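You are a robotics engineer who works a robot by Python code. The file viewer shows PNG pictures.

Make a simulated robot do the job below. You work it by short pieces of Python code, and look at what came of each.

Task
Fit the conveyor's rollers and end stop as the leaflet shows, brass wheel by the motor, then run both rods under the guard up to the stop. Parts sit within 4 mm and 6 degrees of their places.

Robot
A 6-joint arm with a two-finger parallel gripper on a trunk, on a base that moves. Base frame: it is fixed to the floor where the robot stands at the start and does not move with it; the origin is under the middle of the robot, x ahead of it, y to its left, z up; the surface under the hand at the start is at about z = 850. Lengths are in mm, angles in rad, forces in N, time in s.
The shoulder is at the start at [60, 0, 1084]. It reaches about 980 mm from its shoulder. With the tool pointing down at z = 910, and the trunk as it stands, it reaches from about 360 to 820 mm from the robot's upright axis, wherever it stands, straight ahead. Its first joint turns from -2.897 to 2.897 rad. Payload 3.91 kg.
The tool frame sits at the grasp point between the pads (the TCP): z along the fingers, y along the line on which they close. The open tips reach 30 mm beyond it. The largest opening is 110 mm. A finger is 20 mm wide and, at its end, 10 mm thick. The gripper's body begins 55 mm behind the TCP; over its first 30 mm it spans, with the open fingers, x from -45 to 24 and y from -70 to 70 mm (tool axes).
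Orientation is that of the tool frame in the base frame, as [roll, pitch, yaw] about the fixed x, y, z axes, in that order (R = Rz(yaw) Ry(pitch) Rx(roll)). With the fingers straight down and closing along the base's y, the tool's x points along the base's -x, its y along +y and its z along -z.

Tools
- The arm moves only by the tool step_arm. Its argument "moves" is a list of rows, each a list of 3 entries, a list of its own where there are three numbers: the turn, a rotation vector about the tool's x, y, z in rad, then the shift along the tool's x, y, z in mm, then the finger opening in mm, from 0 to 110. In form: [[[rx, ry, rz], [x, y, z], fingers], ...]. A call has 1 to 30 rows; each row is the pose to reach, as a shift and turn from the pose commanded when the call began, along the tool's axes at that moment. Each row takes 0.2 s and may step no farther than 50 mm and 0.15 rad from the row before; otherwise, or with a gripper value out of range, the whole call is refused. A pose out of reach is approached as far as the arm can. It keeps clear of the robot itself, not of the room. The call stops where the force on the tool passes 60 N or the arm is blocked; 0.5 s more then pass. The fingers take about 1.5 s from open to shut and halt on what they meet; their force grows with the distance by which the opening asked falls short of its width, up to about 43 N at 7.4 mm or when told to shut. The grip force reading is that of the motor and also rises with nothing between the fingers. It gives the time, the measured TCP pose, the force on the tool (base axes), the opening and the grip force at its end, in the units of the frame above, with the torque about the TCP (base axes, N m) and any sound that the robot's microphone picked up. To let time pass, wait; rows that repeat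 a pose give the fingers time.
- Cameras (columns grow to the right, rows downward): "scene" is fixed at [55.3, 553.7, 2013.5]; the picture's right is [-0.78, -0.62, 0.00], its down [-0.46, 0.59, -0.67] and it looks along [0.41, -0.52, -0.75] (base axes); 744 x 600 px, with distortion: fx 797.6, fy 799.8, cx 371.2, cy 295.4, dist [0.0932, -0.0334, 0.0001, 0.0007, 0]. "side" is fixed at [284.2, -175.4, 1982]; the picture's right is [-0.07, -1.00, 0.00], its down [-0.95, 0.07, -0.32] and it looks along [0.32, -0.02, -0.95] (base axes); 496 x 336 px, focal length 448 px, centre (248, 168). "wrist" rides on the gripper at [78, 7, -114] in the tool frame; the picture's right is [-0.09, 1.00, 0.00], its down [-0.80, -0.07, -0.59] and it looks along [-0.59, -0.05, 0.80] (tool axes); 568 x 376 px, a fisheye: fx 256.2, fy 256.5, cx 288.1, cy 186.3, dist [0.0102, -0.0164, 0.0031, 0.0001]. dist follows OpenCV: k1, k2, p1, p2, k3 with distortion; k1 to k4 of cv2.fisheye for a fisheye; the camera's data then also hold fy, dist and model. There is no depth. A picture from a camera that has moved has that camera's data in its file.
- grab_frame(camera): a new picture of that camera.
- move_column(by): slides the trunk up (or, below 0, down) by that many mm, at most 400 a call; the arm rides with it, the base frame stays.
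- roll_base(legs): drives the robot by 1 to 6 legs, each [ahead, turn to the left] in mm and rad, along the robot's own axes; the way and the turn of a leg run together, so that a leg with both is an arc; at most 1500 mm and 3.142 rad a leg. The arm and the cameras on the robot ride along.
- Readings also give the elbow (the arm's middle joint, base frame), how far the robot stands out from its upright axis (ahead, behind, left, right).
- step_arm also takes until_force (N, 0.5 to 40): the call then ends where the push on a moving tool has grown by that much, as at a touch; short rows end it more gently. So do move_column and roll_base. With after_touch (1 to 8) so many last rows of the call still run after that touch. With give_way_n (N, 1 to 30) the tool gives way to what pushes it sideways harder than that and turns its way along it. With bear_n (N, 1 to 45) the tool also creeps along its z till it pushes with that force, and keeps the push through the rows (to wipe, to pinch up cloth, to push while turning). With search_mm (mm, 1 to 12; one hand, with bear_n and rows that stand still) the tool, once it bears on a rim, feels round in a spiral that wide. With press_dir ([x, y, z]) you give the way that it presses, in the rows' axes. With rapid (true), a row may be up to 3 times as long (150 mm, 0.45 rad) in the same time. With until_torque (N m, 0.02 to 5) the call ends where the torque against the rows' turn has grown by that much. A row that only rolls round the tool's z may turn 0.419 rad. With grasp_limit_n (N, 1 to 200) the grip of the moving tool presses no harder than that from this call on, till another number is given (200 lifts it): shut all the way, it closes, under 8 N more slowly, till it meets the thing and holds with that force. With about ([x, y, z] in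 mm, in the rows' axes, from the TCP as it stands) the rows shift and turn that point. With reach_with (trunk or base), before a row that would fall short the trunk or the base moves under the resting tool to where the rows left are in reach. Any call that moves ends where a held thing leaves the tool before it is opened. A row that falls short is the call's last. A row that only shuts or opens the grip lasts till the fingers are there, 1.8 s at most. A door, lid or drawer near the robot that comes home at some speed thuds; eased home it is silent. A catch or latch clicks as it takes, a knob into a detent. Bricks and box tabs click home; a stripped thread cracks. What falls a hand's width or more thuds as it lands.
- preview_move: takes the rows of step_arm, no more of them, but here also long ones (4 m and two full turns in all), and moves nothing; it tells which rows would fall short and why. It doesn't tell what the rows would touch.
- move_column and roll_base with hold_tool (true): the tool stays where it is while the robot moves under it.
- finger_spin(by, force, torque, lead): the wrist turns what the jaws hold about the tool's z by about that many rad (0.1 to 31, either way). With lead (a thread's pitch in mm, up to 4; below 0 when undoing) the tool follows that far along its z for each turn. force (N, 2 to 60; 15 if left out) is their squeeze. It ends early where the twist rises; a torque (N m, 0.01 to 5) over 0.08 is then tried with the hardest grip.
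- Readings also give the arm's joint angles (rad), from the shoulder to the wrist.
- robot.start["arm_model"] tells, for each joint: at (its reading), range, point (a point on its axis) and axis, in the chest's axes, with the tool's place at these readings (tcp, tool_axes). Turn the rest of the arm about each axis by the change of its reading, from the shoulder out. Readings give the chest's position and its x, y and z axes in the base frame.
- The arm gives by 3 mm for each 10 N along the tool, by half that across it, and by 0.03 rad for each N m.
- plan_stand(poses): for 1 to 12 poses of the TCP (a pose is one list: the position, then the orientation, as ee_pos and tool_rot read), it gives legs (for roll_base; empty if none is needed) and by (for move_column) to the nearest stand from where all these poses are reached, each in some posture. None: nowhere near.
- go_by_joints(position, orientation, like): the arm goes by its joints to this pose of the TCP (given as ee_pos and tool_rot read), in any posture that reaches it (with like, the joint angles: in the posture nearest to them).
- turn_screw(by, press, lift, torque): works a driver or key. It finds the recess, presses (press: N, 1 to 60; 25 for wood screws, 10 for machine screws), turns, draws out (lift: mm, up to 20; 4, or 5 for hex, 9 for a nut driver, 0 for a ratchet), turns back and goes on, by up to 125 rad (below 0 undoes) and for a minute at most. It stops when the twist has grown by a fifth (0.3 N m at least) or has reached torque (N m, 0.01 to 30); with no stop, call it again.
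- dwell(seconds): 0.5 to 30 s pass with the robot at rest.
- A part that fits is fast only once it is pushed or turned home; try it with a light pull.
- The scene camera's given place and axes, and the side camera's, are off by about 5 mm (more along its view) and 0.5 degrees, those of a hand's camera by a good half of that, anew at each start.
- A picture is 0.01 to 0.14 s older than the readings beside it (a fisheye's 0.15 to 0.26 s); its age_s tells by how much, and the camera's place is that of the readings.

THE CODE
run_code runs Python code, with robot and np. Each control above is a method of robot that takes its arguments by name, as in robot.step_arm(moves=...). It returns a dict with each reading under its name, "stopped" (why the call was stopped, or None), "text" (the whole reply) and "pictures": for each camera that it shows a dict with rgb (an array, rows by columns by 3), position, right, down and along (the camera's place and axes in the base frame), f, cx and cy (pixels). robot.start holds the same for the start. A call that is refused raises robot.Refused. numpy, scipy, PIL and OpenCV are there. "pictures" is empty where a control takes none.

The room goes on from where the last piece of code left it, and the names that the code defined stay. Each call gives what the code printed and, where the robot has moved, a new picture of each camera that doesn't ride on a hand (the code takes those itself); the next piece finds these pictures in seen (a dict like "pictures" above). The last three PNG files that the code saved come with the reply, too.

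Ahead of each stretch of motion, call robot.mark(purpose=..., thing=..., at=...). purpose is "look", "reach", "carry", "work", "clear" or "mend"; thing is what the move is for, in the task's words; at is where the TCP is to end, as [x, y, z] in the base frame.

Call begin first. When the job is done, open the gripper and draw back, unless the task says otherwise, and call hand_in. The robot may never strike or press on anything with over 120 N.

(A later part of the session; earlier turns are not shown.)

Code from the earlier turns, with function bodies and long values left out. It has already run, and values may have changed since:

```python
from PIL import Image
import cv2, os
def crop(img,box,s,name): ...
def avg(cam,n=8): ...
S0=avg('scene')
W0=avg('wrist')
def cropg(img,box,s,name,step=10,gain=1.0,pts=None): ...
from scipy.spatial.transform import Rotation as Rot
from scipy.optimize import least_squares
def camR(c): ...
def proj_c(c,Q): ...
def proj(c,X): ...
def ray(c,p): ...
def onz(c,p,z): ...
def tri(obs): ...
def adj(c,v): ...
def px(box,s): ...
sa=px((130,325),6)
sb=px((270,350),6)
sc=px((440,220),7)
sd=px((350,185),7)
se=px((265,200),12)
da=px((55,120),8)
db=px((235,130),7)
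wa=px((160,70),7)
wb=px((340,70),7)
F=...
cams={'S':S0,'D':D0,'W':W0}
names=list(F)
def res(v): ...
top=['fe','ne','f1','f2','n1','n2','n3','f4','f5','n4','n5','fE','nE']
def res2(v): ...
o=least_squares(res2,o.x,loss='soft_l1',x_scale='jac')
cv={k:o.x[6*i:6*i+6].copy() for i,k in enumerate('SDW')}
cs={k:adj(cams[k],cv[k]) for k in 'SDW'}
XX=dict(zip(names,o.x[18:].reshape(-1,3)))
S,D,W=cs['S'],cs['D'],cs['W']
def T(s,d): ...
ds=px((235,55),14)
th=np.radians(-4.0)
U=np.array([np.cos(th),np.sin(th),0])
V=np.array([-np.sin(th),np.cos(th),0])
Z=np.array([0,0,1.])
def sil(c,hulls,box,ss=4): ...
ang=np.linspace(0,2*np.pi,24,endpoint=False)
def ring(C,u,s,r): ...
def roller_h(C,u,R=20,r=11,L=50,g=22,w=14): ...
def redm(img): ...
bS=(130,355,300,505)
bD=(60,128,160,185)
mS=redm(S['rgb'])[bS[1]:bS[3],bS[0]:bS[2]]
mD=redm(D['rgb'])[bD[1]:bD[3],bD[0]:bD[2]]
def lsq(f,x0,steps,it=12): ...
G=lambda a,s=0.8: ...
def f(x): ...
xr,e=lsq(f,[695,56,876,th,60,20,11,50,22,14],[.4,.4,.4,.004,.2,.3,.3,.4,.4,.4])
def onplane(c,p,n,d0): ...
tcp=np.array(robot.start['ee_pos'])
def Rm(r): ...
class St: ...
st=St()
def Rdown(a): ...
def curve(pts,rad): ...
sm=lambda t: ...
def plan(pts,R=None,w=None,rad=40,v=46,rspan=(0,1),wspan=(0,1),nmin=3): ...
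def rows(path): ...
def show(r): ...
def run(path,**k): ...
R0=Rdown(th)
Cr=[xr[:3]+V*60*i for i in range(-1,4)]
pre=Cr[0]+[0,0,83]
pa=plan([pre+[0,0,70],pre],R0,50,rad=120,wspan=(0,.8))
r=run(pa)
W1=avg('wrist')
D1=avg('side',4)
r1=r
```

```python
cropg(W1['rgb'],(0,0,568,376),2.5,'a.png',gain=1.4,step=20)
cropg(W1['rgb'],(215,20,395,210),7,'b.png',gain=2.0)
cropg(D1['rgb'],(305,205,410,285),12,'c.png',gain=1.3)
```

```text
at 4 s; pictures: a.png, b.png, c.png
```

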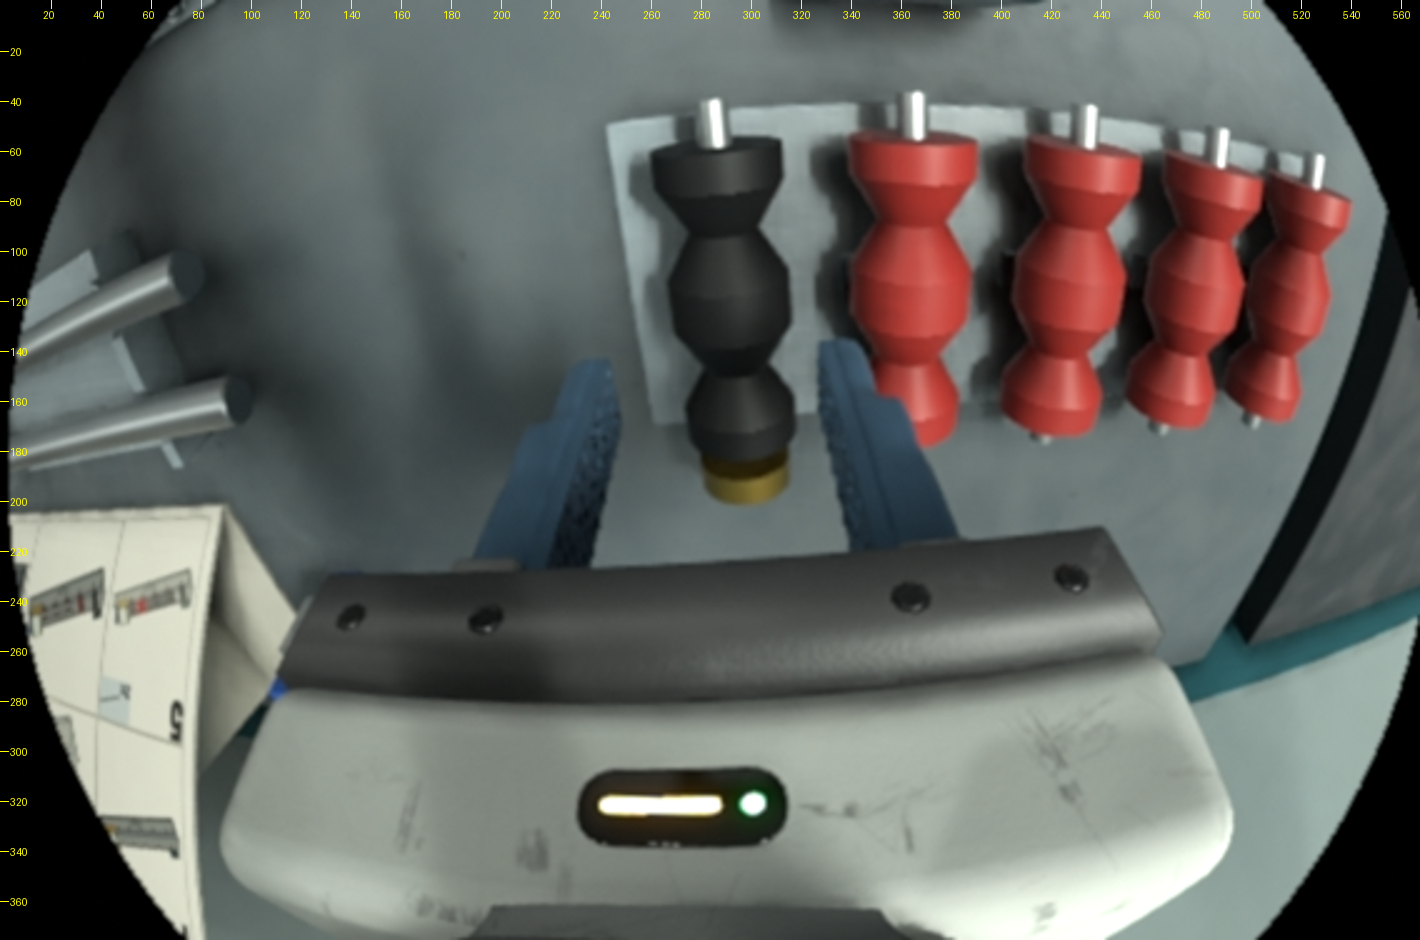

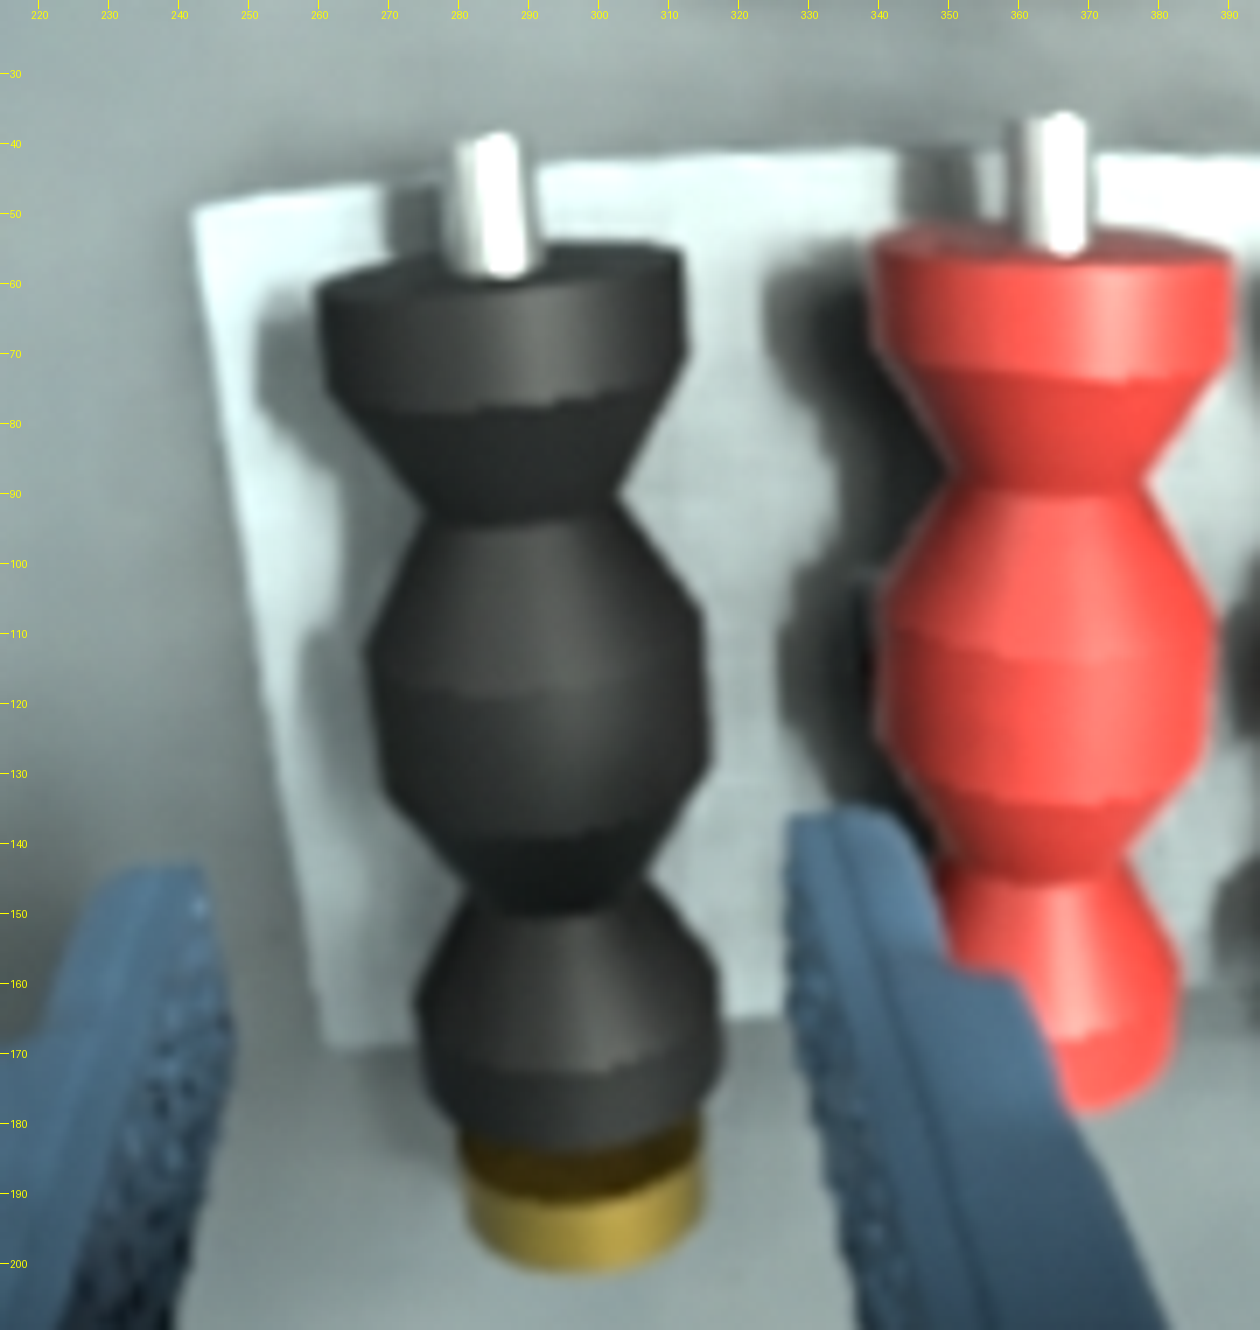

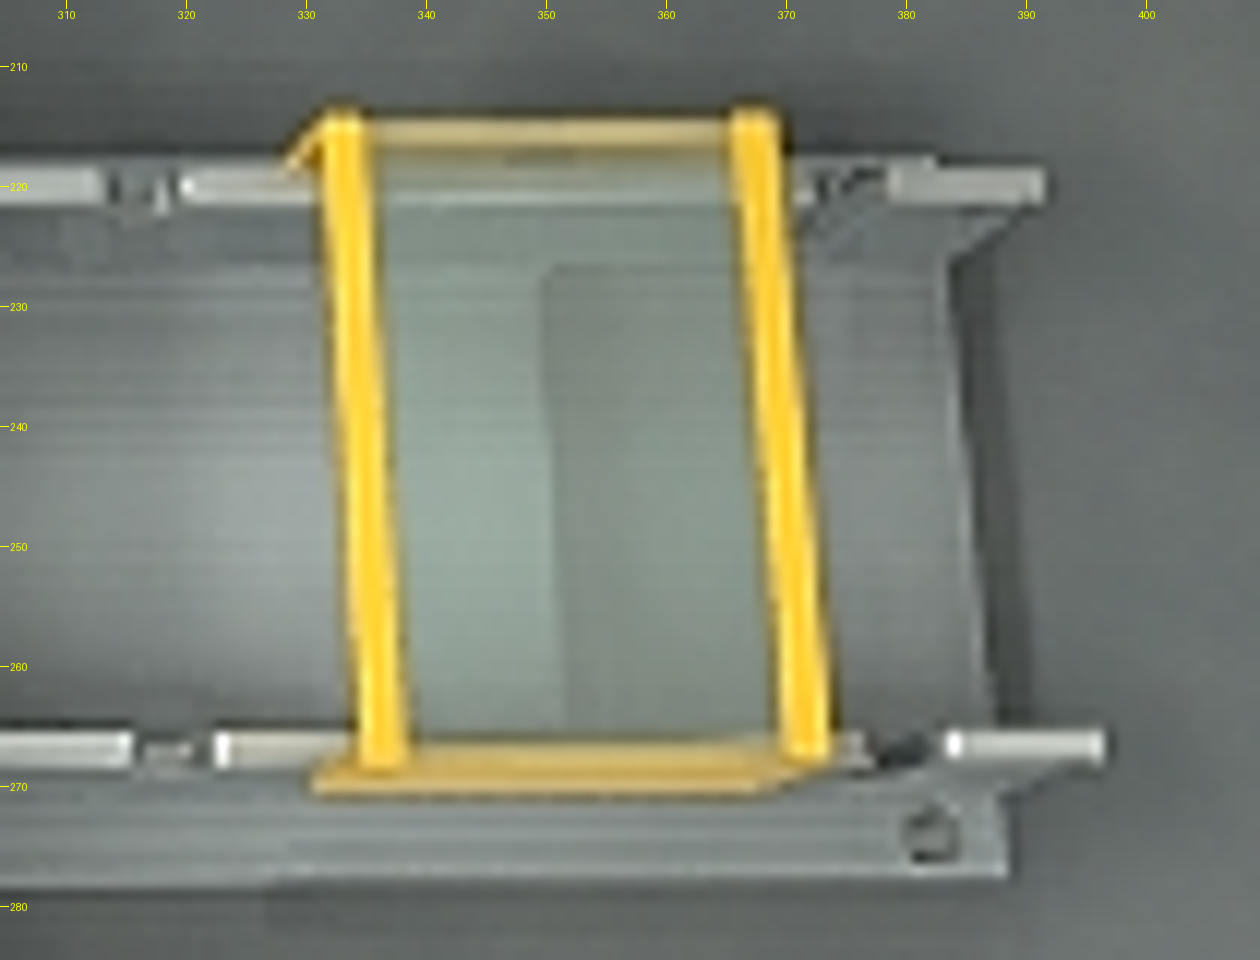

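```python
w1a=px((0,0),2.5); w1b=px((215,20),7); dc=px((305,205),12)
cams['W1']=W1
F['t2']['W1']=w1b(190,208)
F['t4']=dict(S=sa(884,146),D=da(1040,161),W1=w1b(322,1051))
F['rodA']=dict(S=sd(254,922),D=db(106,322),W1=w1a(186,272))
F['rodB']=dict(S=sd(89,811),D=db(105,168),W1=w1a(236,398))
F['lf']=dict(S=sd(96,576),W1=w1a(225,506))
F['n5']['D']=dc(173,750); F['nE']['D']=dc(1105,745); F['pr']['D']=dc(1008,878); F['g3']['D']=dc(385,770); F['g4']['D']=dc(808,762)
F['ns']=dict(D=dc(905,747),W=wa(235,322)); F['fs']=dict(D=dc(852,186))
F['bolt3']=dict(D=dc(930,835),S=sc(1075,545),W=wa(215,197))
top=['fe','ne','f1','f2','n1','n2','n3','f4','f5','n4','n5','fE','nE','ns','fs']
groups=[top,['pl','pr'],['rk1','rk2','rk3'],['t1','t2','t3','t4'],['g1','g2','g3','g4'],['rodA','rodB'],['bolt1','bolt3']]
# nominal wrist camera in the tool frame
def incam(Wc,r):
    R=Rm(r); d=dict(Wc); d['position']=R.T@(Wc['position']-np.array(r['ee_pos']))
    d['right'],d['down'],d['along']=camR(Wc)@R; return d
WT=incam(W1,r1); print(WT['position'],incam(W0,robot.start)['position'])
FT=[(1,1,54.85,wb(242,450)),(-1,1,54.85,wb(226,628)),(1,-1,54.85,wa(275,552)),(-1,-1,54.85,wa(325,710)),
    (1,1,25.05,w1b(786,817)),(-1,1,25.05,w1b(786,1000)),(1,-1,25.05,w1b(202,867)),(-1,-1,25.05,w1b(236,1040))]
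pairs=[]
def BA(verbose=True):
    global XX,cv,S,D,WTc,csx
    names=list(F); wv=[k for k in cams if k[0]=='W']; n0=18+2+6*len(wv)
    X0=[]
    for n in names:
        if n in XX: X0.append(XX[n])
        elif len(F[n])>1: X0.append(tri([(cams[k],p) for k,p in F[n].items()])[0])
        else: k,p=list(F[n].items())[0]; X0.append(onz(cams[k],p,922))
    def mk(v):
        c={'S':adj(cams['S'],v[0:6]),'D':adj(cams['D'],v[6:12])}
        for i,k in enumerate(wv): c[k]=adj(adjc(cams[k],v[12:18]),v[20+6*i:26+6*i])
        return c
    ob={k:([i for i,n in enumerate(names) if k in F[n]],np.array([F[n][k] for n in names if k in F[n]])) for k in cams}
    def rs(v):
        c=mk(v); Xa=v[n0:].reshape(-1,3); X=dict(zip(names,Xa)); r=[]
        for k,(ix,p) in ob.items():
            if len(ix): r+=list(((proj(c[k],Xa[ix])-p)/(0.3 if k in 'SD' else 0.5)).ravel())
        for i,(a,b) in enumerate([(4,0.006),(4,0.006),(2,0.0035)]): r+=list(v[6*i:6*i+3]/a)+list(v[6*i+3:6*i+6]/b)
        for i in range(len(wv)): r+=list(v[20+6*i:23+6*i]/0.4)+list(v[23+6*i:26+6*i]/0.0012)
        r+=[(v[18]-10)/1,(v[19]-29)/2]; wt=adjc(WT,v[12:18])
        r+=list(((proj(wt,np.array([[a*v[18],b*h,v[19]] for a,b,h,p in FT]))-np.array([q[3] for q in FT]))/[0.5,1.0]).ravel())
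        for g in groups:
            z=np.array([X[n][2] for n in g]); r+=list((z-z.mean())/0.3)
        for a,b,d,s in pairs: r.append((np.linalg.norm(X[a]-X[b])-d)/s)
        return np.array(r)
    v0=np.r_[np.zeros(18),10,29,np.zeros(6*len(wv)),np.ravel(X0)]
    o=least_squares(rs,v0,loss='soft_l1',x_scale='jac'); v=o.x
    XX=dict(zip(names,v[n0:].reshape(-1,3))); cv={k:v[6*i:6*i+6] for i,k in enumerate('SDW')}; csx=mk(v); S,D=csx['S'],csx['D']; WTc=adjc(WT,cv['W'])
    print(v[:18].reshape(3,6)*[1,1,1,57.3,57.3,57.3],v[18:20],np.std(o.fun)); print(v[20:n0].reshape(-1,6)*[1,1,1,57.3,57.3,57.3])
    if verbose:
        for n in names: print(n,XX[n],{k:tuple(np.round(proj(csx[k],XX[n])[0]-p,1).tolist()) for k,p in F[n].items()})
        print((proj(WTc,np.array([[a*v[18],b*h,v[19]] for a,b,h,p in FT]))-np.array([q[3] for q in FT])).T)
def adjc(c,v):
    R=camR(c); return adj(c,np.r_[R.T@v[:3],R.T@v[3:6]])
BA()
```

```text
[  79.49    6.08 -113.35] [  77.71    7.36 -113.69]
[[-0.22  1.19  1.55  0.05  0.12  0.39]
 [ 0.57  0.88 -5.   -0.21  0.01  0.08]
 [ 3.45  1.1   3.53 -0.06 -0.4  -0.05]] [ 9.04 27.4 ] 0.5701364392141647
[[-0.01 -0.04 -0.04 -0.02 -0.01 -0.04]
 [ 0.01  0.02  0.06 -0.01  0.01  0.02]]
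fe [530.04 139.53 920.23] {'S': (-0.1, 0.4), 'D': (0.5, -0.0), 'W': (-0.2, 0.3)}
ne [419.66 147.76 920.18] {'S': (-0.4, -0.0), 'D': (0.3, 0.3), 'W': (-0.0, -0.4)}
pl [400.77 148.17 851.36] {'S': (0.2, 0.0), 'D': (-0.2, -0.2), 'W': (-0.4, 0.1)}
bolt1 [407.1  128.45 856.59] {'S': (0.1, -0.0), 'D': (-0.3, -0.1), 'W': (-1.1, -0.3)}
f1 [525.64  79.53 920.09] {'S': (0.0, -0.0), 'D': (-0.0, 0.1), 'W': (-0.0, 0.3)}
f2 [518.37 -28.83 920.01] {'S': (0.1, -0.2), 'D': (-0.3, 0.1), 'W': (0.2, 0.3)}
n1 [416.39  87.75 920.13] {'S': (0.0, 0.1), 'D': (0.1, -0.1), 'W': (0.1, 0.2)}
n2 [408.57 -21.79 920.12] {'S': (0.1, 0.0), 'D': (-0.0, -0.1), 'W': (0.0, 0.1)}
n3 [ 401.13 -130.66  920.08] {'S': (0.1, -0.0), 'W': (0.2, 0.2)}
f4 [ 503.01 -248.22  920.13] {'S': (-0.0, 0.1), 'D': (0.1, 0.0), 'W': (0.1, 0.1)}
f5 [ 495.18 -357.31  920.11] {'S': (0.0, -0.1), 'D': (-0.0, 0.0), 'W': (0.0, -0.0)}
n4 [ 393.04 -240.4   920.16] {'S': (-0.1, 0.1), 'D': (0.1, -0.1), 'W': (0.0, -0.3)}
n5 [ 385.43 -350.18  920.18] {'S': (0.0, 0.1), 'W': (-0.3, -0.1), 'D': (-0.1, -0.3)}
g1 [ 499.65 -391.94  954.62] {'S': (-0.1, -0.2), 'D': (-0.0, 0.2), 'W': (0.1, -0.2)}
g2 [ 494.04 -471.91  954.65] {'S': (-0.2, -0.1), 'D': (-0.0, 0.1), 'W': (-0.2, -0.2)}
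g3 [ 375.39 -383.14  954.59] {'S': (0.2, -0.2), 'W': (0.1, -0.1), 'D': (-0.2, -0.1)}
g4 [ 370.91 -462.83  954.7 ] {'S': (-0.0, 0.5), 'W': (-0.2, 0.2), 'D': (0.1, -0.0)}
fE [ 482.61 -537.62  920.1 ] {'S': (0.0, -0.1), 'D': (-0.1, 0.0)}
nE [ 372.77 -530.23  920.13] {'S': (-0.0, 0.0), 'W': (0.1, -0.0), 'D': (0.0, 0.0)}
pr [ 353.71 -528.86  851.34] {'S': (0.0, -0.1), 'W': (0.2, -0.2), 'D': (0.0, -0.1)}
rk1 [ 603.62 -275.23  879.27] {'S': (0.1, 0.2), 'D': (0.3, -0.1), 'W': (0.4, 0.4)}
rk2 [ 585.09 -534.37  879.27] {'S': (0.1, 0.2), 'D': (0.1, -0.1), 'W': (0.1, 0.4)}
rk3 [ 691.29 -541.41  879.27] {'S': (0.1, 0.1), 'D': (-0.1, -0.2)}
m1 [604.74 102.72 892.05] {'S': (-0.2, -0.3), 'D': (-0.0, 0.4), 'W': (-0.1, -0.9)}
m2 [601.79  46.43 891.78] {'S': (0.0, -0.0), 'D': (-0.2, 0.1), 'W': (-0.4, 0.1)}
t1 [655.06 275.95 852.65] {'S': (0.1, -0.1), 'D': (-0.3, -0.0), 'W': (0.2, 0.1)}
t2 [634.   -32.13 852.76] {'S': (0.2, 0.3), 'D': (-0.0, -0.5), 'W1': (-0.0, 0.1)}
t3 [773.81 267.44 852.75] {'S': (-0.1, -0.0), 'D': (0.2, 0.1)}
t4 [752.94 -41.15 852.73] {'S': (-0.0, -0.2), 'D': (0.2, -0.1), 'W1': (0.4, -0.4)}
rodA [ 630.19 -208.08  880.21] {'S': (-0.2, 0.4), 'D': (0.1, 0.1), 'W1': (-0.4, 0.2)}
rodB [ 689.58 -211.95  880.22] {'S': (-0.1, -0.0), 'D': (0.1, 0.3), 'W1': (0.1, 0.1)}
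lf [ 758.77 -299.99  854.58] {'S': (-0.0, -0.0), 'W1': (-0.0, -0.1)}
ns [ 375.2  -490.79  920.11] {'D': (-0.3, 0.0), 'W': (-0.8, 0.1)}
fs [ 484.92 -499.13  920.13] {'D': (-0.0, 0.0)}
bolt3 [ 361.9  -513.06  856.53] {'D': (0.2, 0.4), 'S': (-0.2, -0.5), 'W': (0.8, -0.4)}
[[ 0.02  0.12 -0.09 -0.07 -0.55 -0.13  0.3   0.52]
 [ 0.15  0.05 -0.21  0.84  0.15 -0.27 -0.25 -0.1 ]]
at 4 s; pictures: none, as the robot has not moved
```

```python
np.set_printoptions(precision=3,suppress=True,linewidth=160)
def mkWT(Wc,p,R):
    d=dict(Wc); d['position']=R.T@(Wc['position']-p); d['right'],d['down'],d['along']=camR(Wc)@R; return d
A=mkWT(W0,np.array(robot.start['ee_pos']),np.diag([-1.,1,-1])); B=mkWT(W1,st.p,st.R); C=incam(W1,r1)
for q in (A,B,C): print(q['position'],camR(q).ravel()*100)
print(robot.grab_frame(camera='wrist').keys())
AM=robot.start['arm_model']
def fk(r):
    q=np.array(r['joint angles'])-AM['at']; p=np.array(AM['tcp'],float); R=np.array(AM['tool_axes'],float).T
    for i in range(6,-1,-1):
        M=Rot.from_rotvec(np.array(AM['axis'][i])*q[i]).as_matrix(); o=np.array(AM['point'][i]); p=o+M@(p-o); R=M@R
    return p+[0,0,1083.4],R
p,R=fk(r1); print(p,st.p,np.degrees(Rot.from_matrix(R@st.R.T).as_rotvec()))
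print(r1['text'])
```

```text
[  77.7    7.3 -113.7] [ -8.666  99.624  -0.038 -80.064  -6.987 -59.505 -59.284  -5.126  80.369]
[  77.485    5.788 -113.98 ] [ -9.258  99.57   -0.115 -80.252  -7.53  -59.186 -58.94   -5.387  80.604]
[  79.488    6.077 -113.353] [ -8.881  99.605   0.017 -80.102  -7.132 -59.438 -59.202  -5.292  80.418]
dict_keys(['stopped', 'text', 'taken', 'pictures'])
[693.684  -4.116 959.763] [693.192  -3.779 960.02 ] [ 0.092  0.143 -0.19 ]
clock: 3.6
ee_pos: [694.8, -4.3, 960.4]
tool_rot: [3.14, -0.003, 3.068]
force: [0.3, 0.7, 0.0]
ft_torque: [-0.01, 0.01, -0.03]
width: 50.1
grasp_force: 0.0
joint angles: [0.007, 0.777, 0.0, 1.393, 0.002, 0.974, 0.065]
elbow: [367.6, -2.7, 1343.4]
joints allow a turn about the tool's z of: [2.793, -2.967]
trunk travel left (down, up): [-509.0, 101.0]
robot x, y, heading: [-2.7, -2.7, -0.004]
stands out: [740.0, 260.0, 263.0, 263.0]
chest position: [0.8, -0.6, 1083.5]
chest axes: [[1.0, 0.0, -0.0002], [0.0, 1.0, 0.0], [0.0002, 0.0, 1.0]]
at 4 s; pictures: none, as the robot has not moved
```

```python
np.set_printoptions(precision=2,suppress=True,linewidth=160)
WT=dict(C); WT['position']=np.array([77.8,6.9,-113.7])
def toolpose(Wc):
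    R=camR(Wc).T@camR(WT); return Wc['position']-R@WT['position'],R
BA()
print(toolpose(W1)[0])
bW=(385,45,545,180); W1c=csx['W1']; mW=redm(W1['rgb'])[bW[1]:bW[3],bW[0]:bW[2]]
def f(x):
    u=np.array([np.cos(x[3]),np.sin(x[3]),0]); v=np.cross(Z,u); H=[]
    for i in range(4): H+=roller_h(x[:3]+v*x[4]*i,u,*x[5:10])
    return np.r_[G(sil(S,H,bS)-mS).ravel(),G(sil(D,H,bD)-mD).ravel(),G(sil(W1c,H,bW)-mW).ravel()]
xr,e=lsq(f,[699,57,875,th,60,20,12,50,24,16],[.4,.4,.4,.004,.2,.3,.3,.4,.4,.4],8)
print(xr,np.degrees(xr[3]),e)
def overlay(c,hulls,box,s,name,gain=1.4,lines=None):
    cropg(c['rgb'],box,s,name,gain=gain); im=np.array(Image.open(name)); m=np.zeros(im.shape[:2],np.uint8)
    tr=lambda H:(proj(c,H)-[box[0],box[1]]+0.5)*s-0.5
    for H in hulls: cv2.fillConvexPoly(m,cv2.convexHull(np.round(tr(H)).astype(np.int32)),255)
    cn,_=cv2.findContours(m,cv2.RETR_LIST,cv2.CHAIN_APPROX_NONE); cv2.drawContours(im,cn,-1,(0,255,0),1)
    for L in lines or []:
        L=np.array(L); L=np.concatenate([np.linspace(a,b,12) for a,b in zip(L[:-1],L[1:])])
        cv2.polylines(im,[np.round(tr(L)).astype(np.int32)],False,(255,0,255),1)
    Image.fromarray(im).save(name)
H=[]
for i in range(-1,4): H+=roller_h(xr[:3]+V*60*i,U,20,12,50,24,16)
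overlay(W1c,H,(230,25,550,210),4.5,'a.png')
```

```text
[[-0.98  1.04  1.7   0.02  0.15  0.37]
 [-0.05  0.43 -4.33 -0.23  0.06  0.07]
 [ 2.49  0.09  2.32 -0.03 -0.4  -0.04]] [ 9.03 26.7 ] 0.5593857004621356
[[-0.   -0.02 -0.03 -0.01 -0.01 -0.04]
 [ 0.01  0.01  0.04 -0.01  0.01  0.02]]
fe [528.44 138.83 920.47] {'S': (-0.1, 0.4), 'D': (0.5, -0.0), 'W': (-0.2, 0.3)}
ne [418.08 147.09 920.42] {'S': (-0.4, -0.0), 'D': (0.3, 0.3), 'W': (-0.0, -0.4)}
pl [399.13 147.49 851.67] {'S': (0.2, 0.0), 'D': (-0.2, -0.2), 'W': (-0.4, 0.1)}
bolt1 [405.46 127.77 856.9 ] {'S': (0.1, -0.0), 'D': (-0.3, -0.1), 'W': (-1.0, -0.3)}
f1 [524.03  78.83 920.33] {'S': (0.0, -0.1), 'D': (-0.1, 0.2), 'W': (-0.0, 0.3)}
f2 [516.74 -29.55 920.24] {'S': (0.1, -0.2), 'D': (-0.3, 0.1), 'W': (0.2, 0.3)}
n1 [414.8   87.08 920.37] {'S': (0.0, 0.1), 'D': (0.1, -0.1), 'W': (0.1, 0.2)}
n2 [406.95 -22.48 920.36] {'S': (0.1, 0.0), 'D': (-0.0, -0.1), 'W': (0.0, 0.1)}
n3 [ 399.5  -131.38  920.32] {'S': (0.1, -0.0), 'W': (0.2, 0.2)}
f4 [ 501.34 -248.98  920.37] {'S': (-0.0, 0.1), 'D': (0.1, 0.0), 'W': (0.1, 0.1)}
f5 [ 493.49 -358.1   920.35] {'S': (0.0, -0.1), 'D': (-0.0, 0.0), 'W': (0.0, -0.0)}
n4 [ 391.37 -241.15  920.4 ] {'S': (-0.1, 0.1), 'D': (0.1, -0.1), 'W': (0.0, -0.3)}
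n5 [ 383.74 -350.96  920.41] {'S': (0.0, 0.1), 'W': (-0.3, -0.1), 'D': (-0.1, -0.3)}
g1 [ 497.99 -392.74  954.83] {'S': (-0.1, -0.2), 'D': (-0.0, 0.2), 'W': (0.1, -0.2)}
g2 [ 492.35 -472.73  954.87] {'S': (-0.2, -0.1), 'D': (-0.0, 0.1), 'W': (-0.2, -0.2)}
g3 [ 373.72 -383.94  954.8 ] {'S': (0.2, -0.2), 'W': (0.1, -0.1), 'D': (-0.2, -0.1)}
g4 [ 369.22 -463.66  954.91] {'S': (-0.0, 0.5), 'W': (-0.2, 0.2), 'D': (0.1, -0.0)}
fE [ 480.88 -538.47  920.34] {'S': (0.0, -0.1), 'D': (-0.1, 0.0)}
nE [ 371.04 -531.08  920.37] {'S': (-0.0, 0.0), 'W': (0.0, -0.0), 'D': (0.0, 0.0)}
pr [ 351.91 -529.68  851.66] {'S': (0.0, -0.1), 'W': (0.2, -0.2), 'D': (0.0, -0.1)}
rk1 [ 601.9  -276.01  879.5 ] {'S': (0.1, 0.2), 'D': (0.3, -0.1), 'W': (0.4, 0.4)}
rk2 [ 583.32 -535.2   879.51] {'S': (0.1, 0.2), 'D': (0.1, -0.1), 'W': (0.1, 0.4)}
rk3 [ 689.49 -542.24  879.51] {'S': (0.1, 0.1), 'D': (-0.0, -0.2)}
m1 [603.11 101.99 892.24] {'S': (-0.2, -0.3), 'D': (-0.0, 0.4), 'W': (-0.1, -0.9)}
m2 [600.14  45.69 891.97] {'S': (0.0, -0.0), 'D': (-0.2, 0.1), 'W': (-0.4, 0.0)}
t1 [653.42 275.17 852.83] {'S': (0.1, -0.1), 'D': (-0.3, -0.0), 'W': (0.2, 0.1)}
t2 [632.27 -32.87 852.94] {'S': (0.2, 0.3), 'D': (-0.0, -0.5), 'W1': (-0.1, 0.1)}
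t3 [772.1  266.63 852.92] {'S': (-0.1, -0.0), 'D': (0.1, 0.2)}
t4 [751.21 -41.93 852.91] {'S': (-0.0, -0.2), 'D': (0.2, -0.1), 'W1': (0.3, -0.4)}
rodA [ 628.45 -208.85  880.46] {'S': (-0.2, 0.4), 'D': (0.1, 0.1), 'W1': (-0.4, 0.3)}
rodB [ 687.83 -212.71  880.48] {'S': (-0.1, -0.1), 'D': (0.1, 0.3), 'W1': (0.1, 0.1)}
lf [ 756.98 -300.78  854.8 ] {'S': (-0.0, -0.0), 'W1': (-0.0, -0.1)}
ns [ 373.48 -491.62  920.35] {'D': (-0.3, 0.0), 'W': (-0.8, 0.1)}
fs [ 483.22 -499.95  920.36] {'D': (0.0, -0.0)}
bolt3 [ 360.11 -513.88  856.84] {'D': (0.2, 0.4), 'S': (-0.2, -0.5), 'W': (0.8, -0.4)}
[[ 0.02  0.13 -0.1  -0.08 -0.56 -0.12  0.29  0.51]
 [ 0.11  0.01 -0.22  0.83  0.12 -0.31 -0.26 -0.12]]
[693.05  -5.   960.06]
[698.59  58.6  875.74  -0.07  59.84  20.39  11.54  49.43  24.1   15.56] -4.154010764009971 0.102482334
at 4 s; pictures: a.png
```

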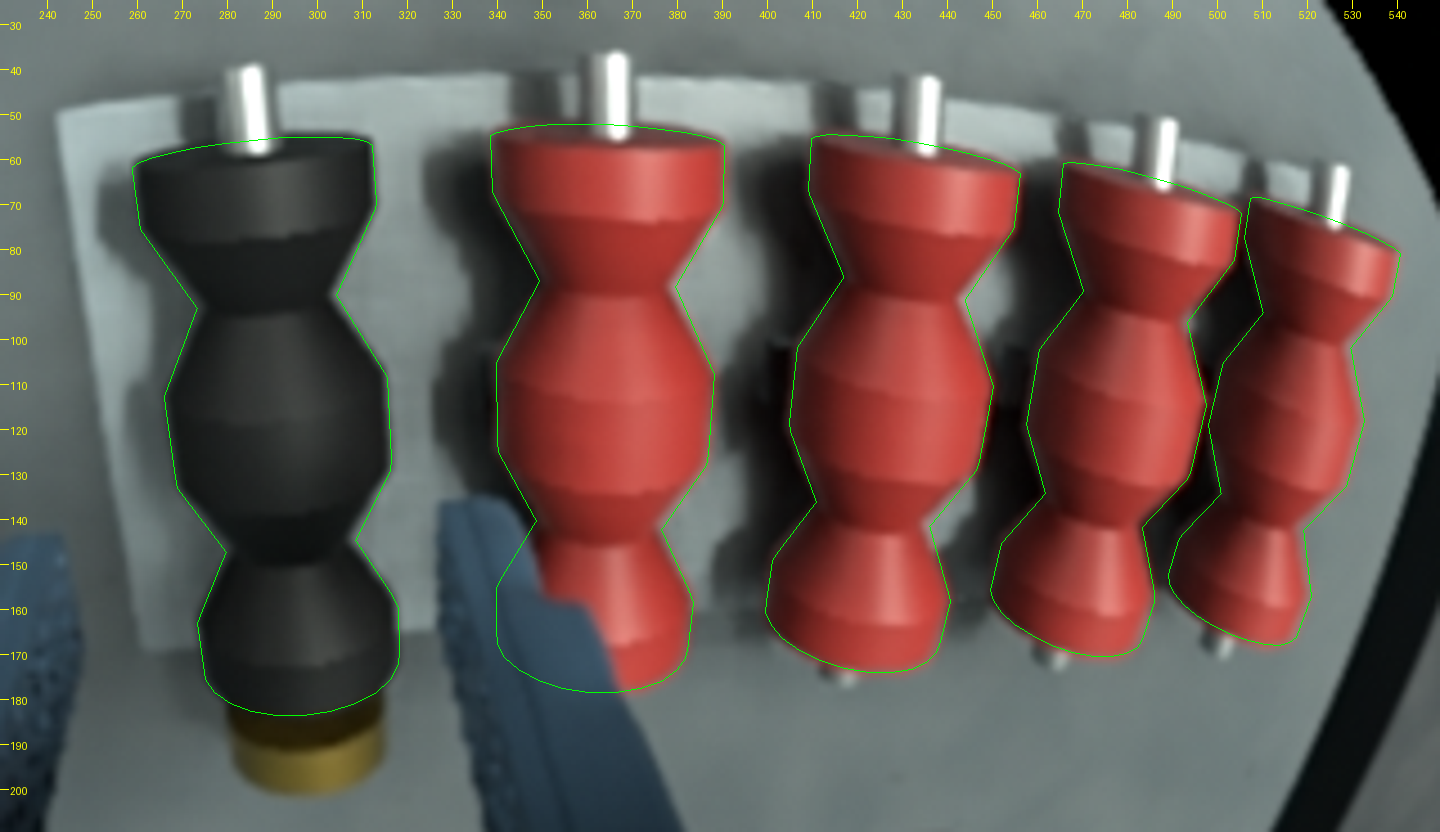

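```python
def sync(Wc):
    p,R=toolpose(Wc); print('  true-cmd',p-st.p,np.degrees(Rot.from_matrix(R@st.R.T).as_rotvec())); st.p=p.copy(); st.R=R.copy()
sync(W1)
Cr=[np.array([698.6,58.5,875.])+V*60*i for i in range(-1,4)]
L=lambda p:[round(float(x),1) for x in p]
def grip(w,**k): return run([(st.p.copy(),st.R.copy(),w)],**k)
g=Cr[0]+[0,0,17]
pa=plan([g],R0,v=22); r=run(pa)
if not r['stopped'] and abs(r['force'][2])<5:
    r=grip(30)
    Wg=avg('wrist',4)
    if 35<r['width']<42:
        c1=(XX['f1']+XX['n1'])/2
        robot.mark(purpose='carry',thing='black roller with the brass wheel',at=L([c1[0],c1[1],922]))
        hv=np.array([c1[0],c1[1],965.])
        r=run(plan([[g[0],g[1],1000],[hv[0],hv[1],1000],hv],R0,rad=[70,35],v=42))
        W2=avg('wrist'); sync(W2)
        cropg(W2['rgb'],(180,0,420,230),6,'a.png',gain=1.3); cropg(W2['rgb'],(0,0,568,376),2.5,'b.png',gain=1.3,step=20)
```

```text
true-cmd [-0.14 -1.22  0.04] [ 0.1   0.16 -0.22]
{'clock': 5.2, 'stopped': None, 'ee_pos': [694.0, -0.1, 892.3], 'tool_rot': [-3.137, 0.002, 3.079], 'force': [0.1, -1.0, -0.7], 'ft_torque': [0.03, 0.01, 0.01], 'width': 50.1, 'grasp_force': 0.2}
    joint angles: [-0.003, 0.869, 0.0, 1.421, -0.007, 0.848, 0.072]
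    joints allow a turn about the tool's z of: [2.793, -2.967]
    chest position: [0.9, -0.6, 1083.4]
    err [-0.41  1.25  0.3 ] [-0.27 -0.1   0.41]
{'clock': 6.0, 'stopped': None, 'ee_pos': [694.5, 0.1, 892.5], 'tool_rot': [-3.138, 0.001, 3.076], 'force': [-1.1, 1.1, 0.3], 'ft_torque': [-0.03, -0.07, -0.01], 'width': 39.2, 'grasp_force': 39.7}
    mean force: [-0.21, -0.3, 0.27]
    joint angles: [-0.002, 0.869, 0.0, 1.419, -0.007, 0.85, 0.072]
    joints allow a turn about the tool's z of: [2.793, -2.967]
    chest position: [0.9, -0.6, 1083.4]
    err [0.09 1.45 0.5 ] [-0.21 -0.04  0.24]
{'clock': 8.9, 'stopped': None, 'ee_pos': [466.7, 82.1, 964.7], 'tool_rot': [-3.136, 0.001, 3.079], 'force': [-0.3, -0.5, -2.8], 'ft_torque': [-0.03, 0.03, -0.05], 'width': 39.1, 'grasp_force': 39.4}
    joint angles: [-0.202, 0.339, 0.0, 2.178, -0.009, 0.623, 0.274]
    joints allow a turn about the tool's z of: [2.618, -3.142]
    chest position: [0.8, -0.6, 1083.4]
    err [-2.71 -0.86 -0.3 ] [-0.32 -0.04  0.41]
  true-cmd [-3.63 -1.25  1.25] [-0.3  -0.14  0.38]
at 9 s; pictures: scene, side, a.png, b.png
```

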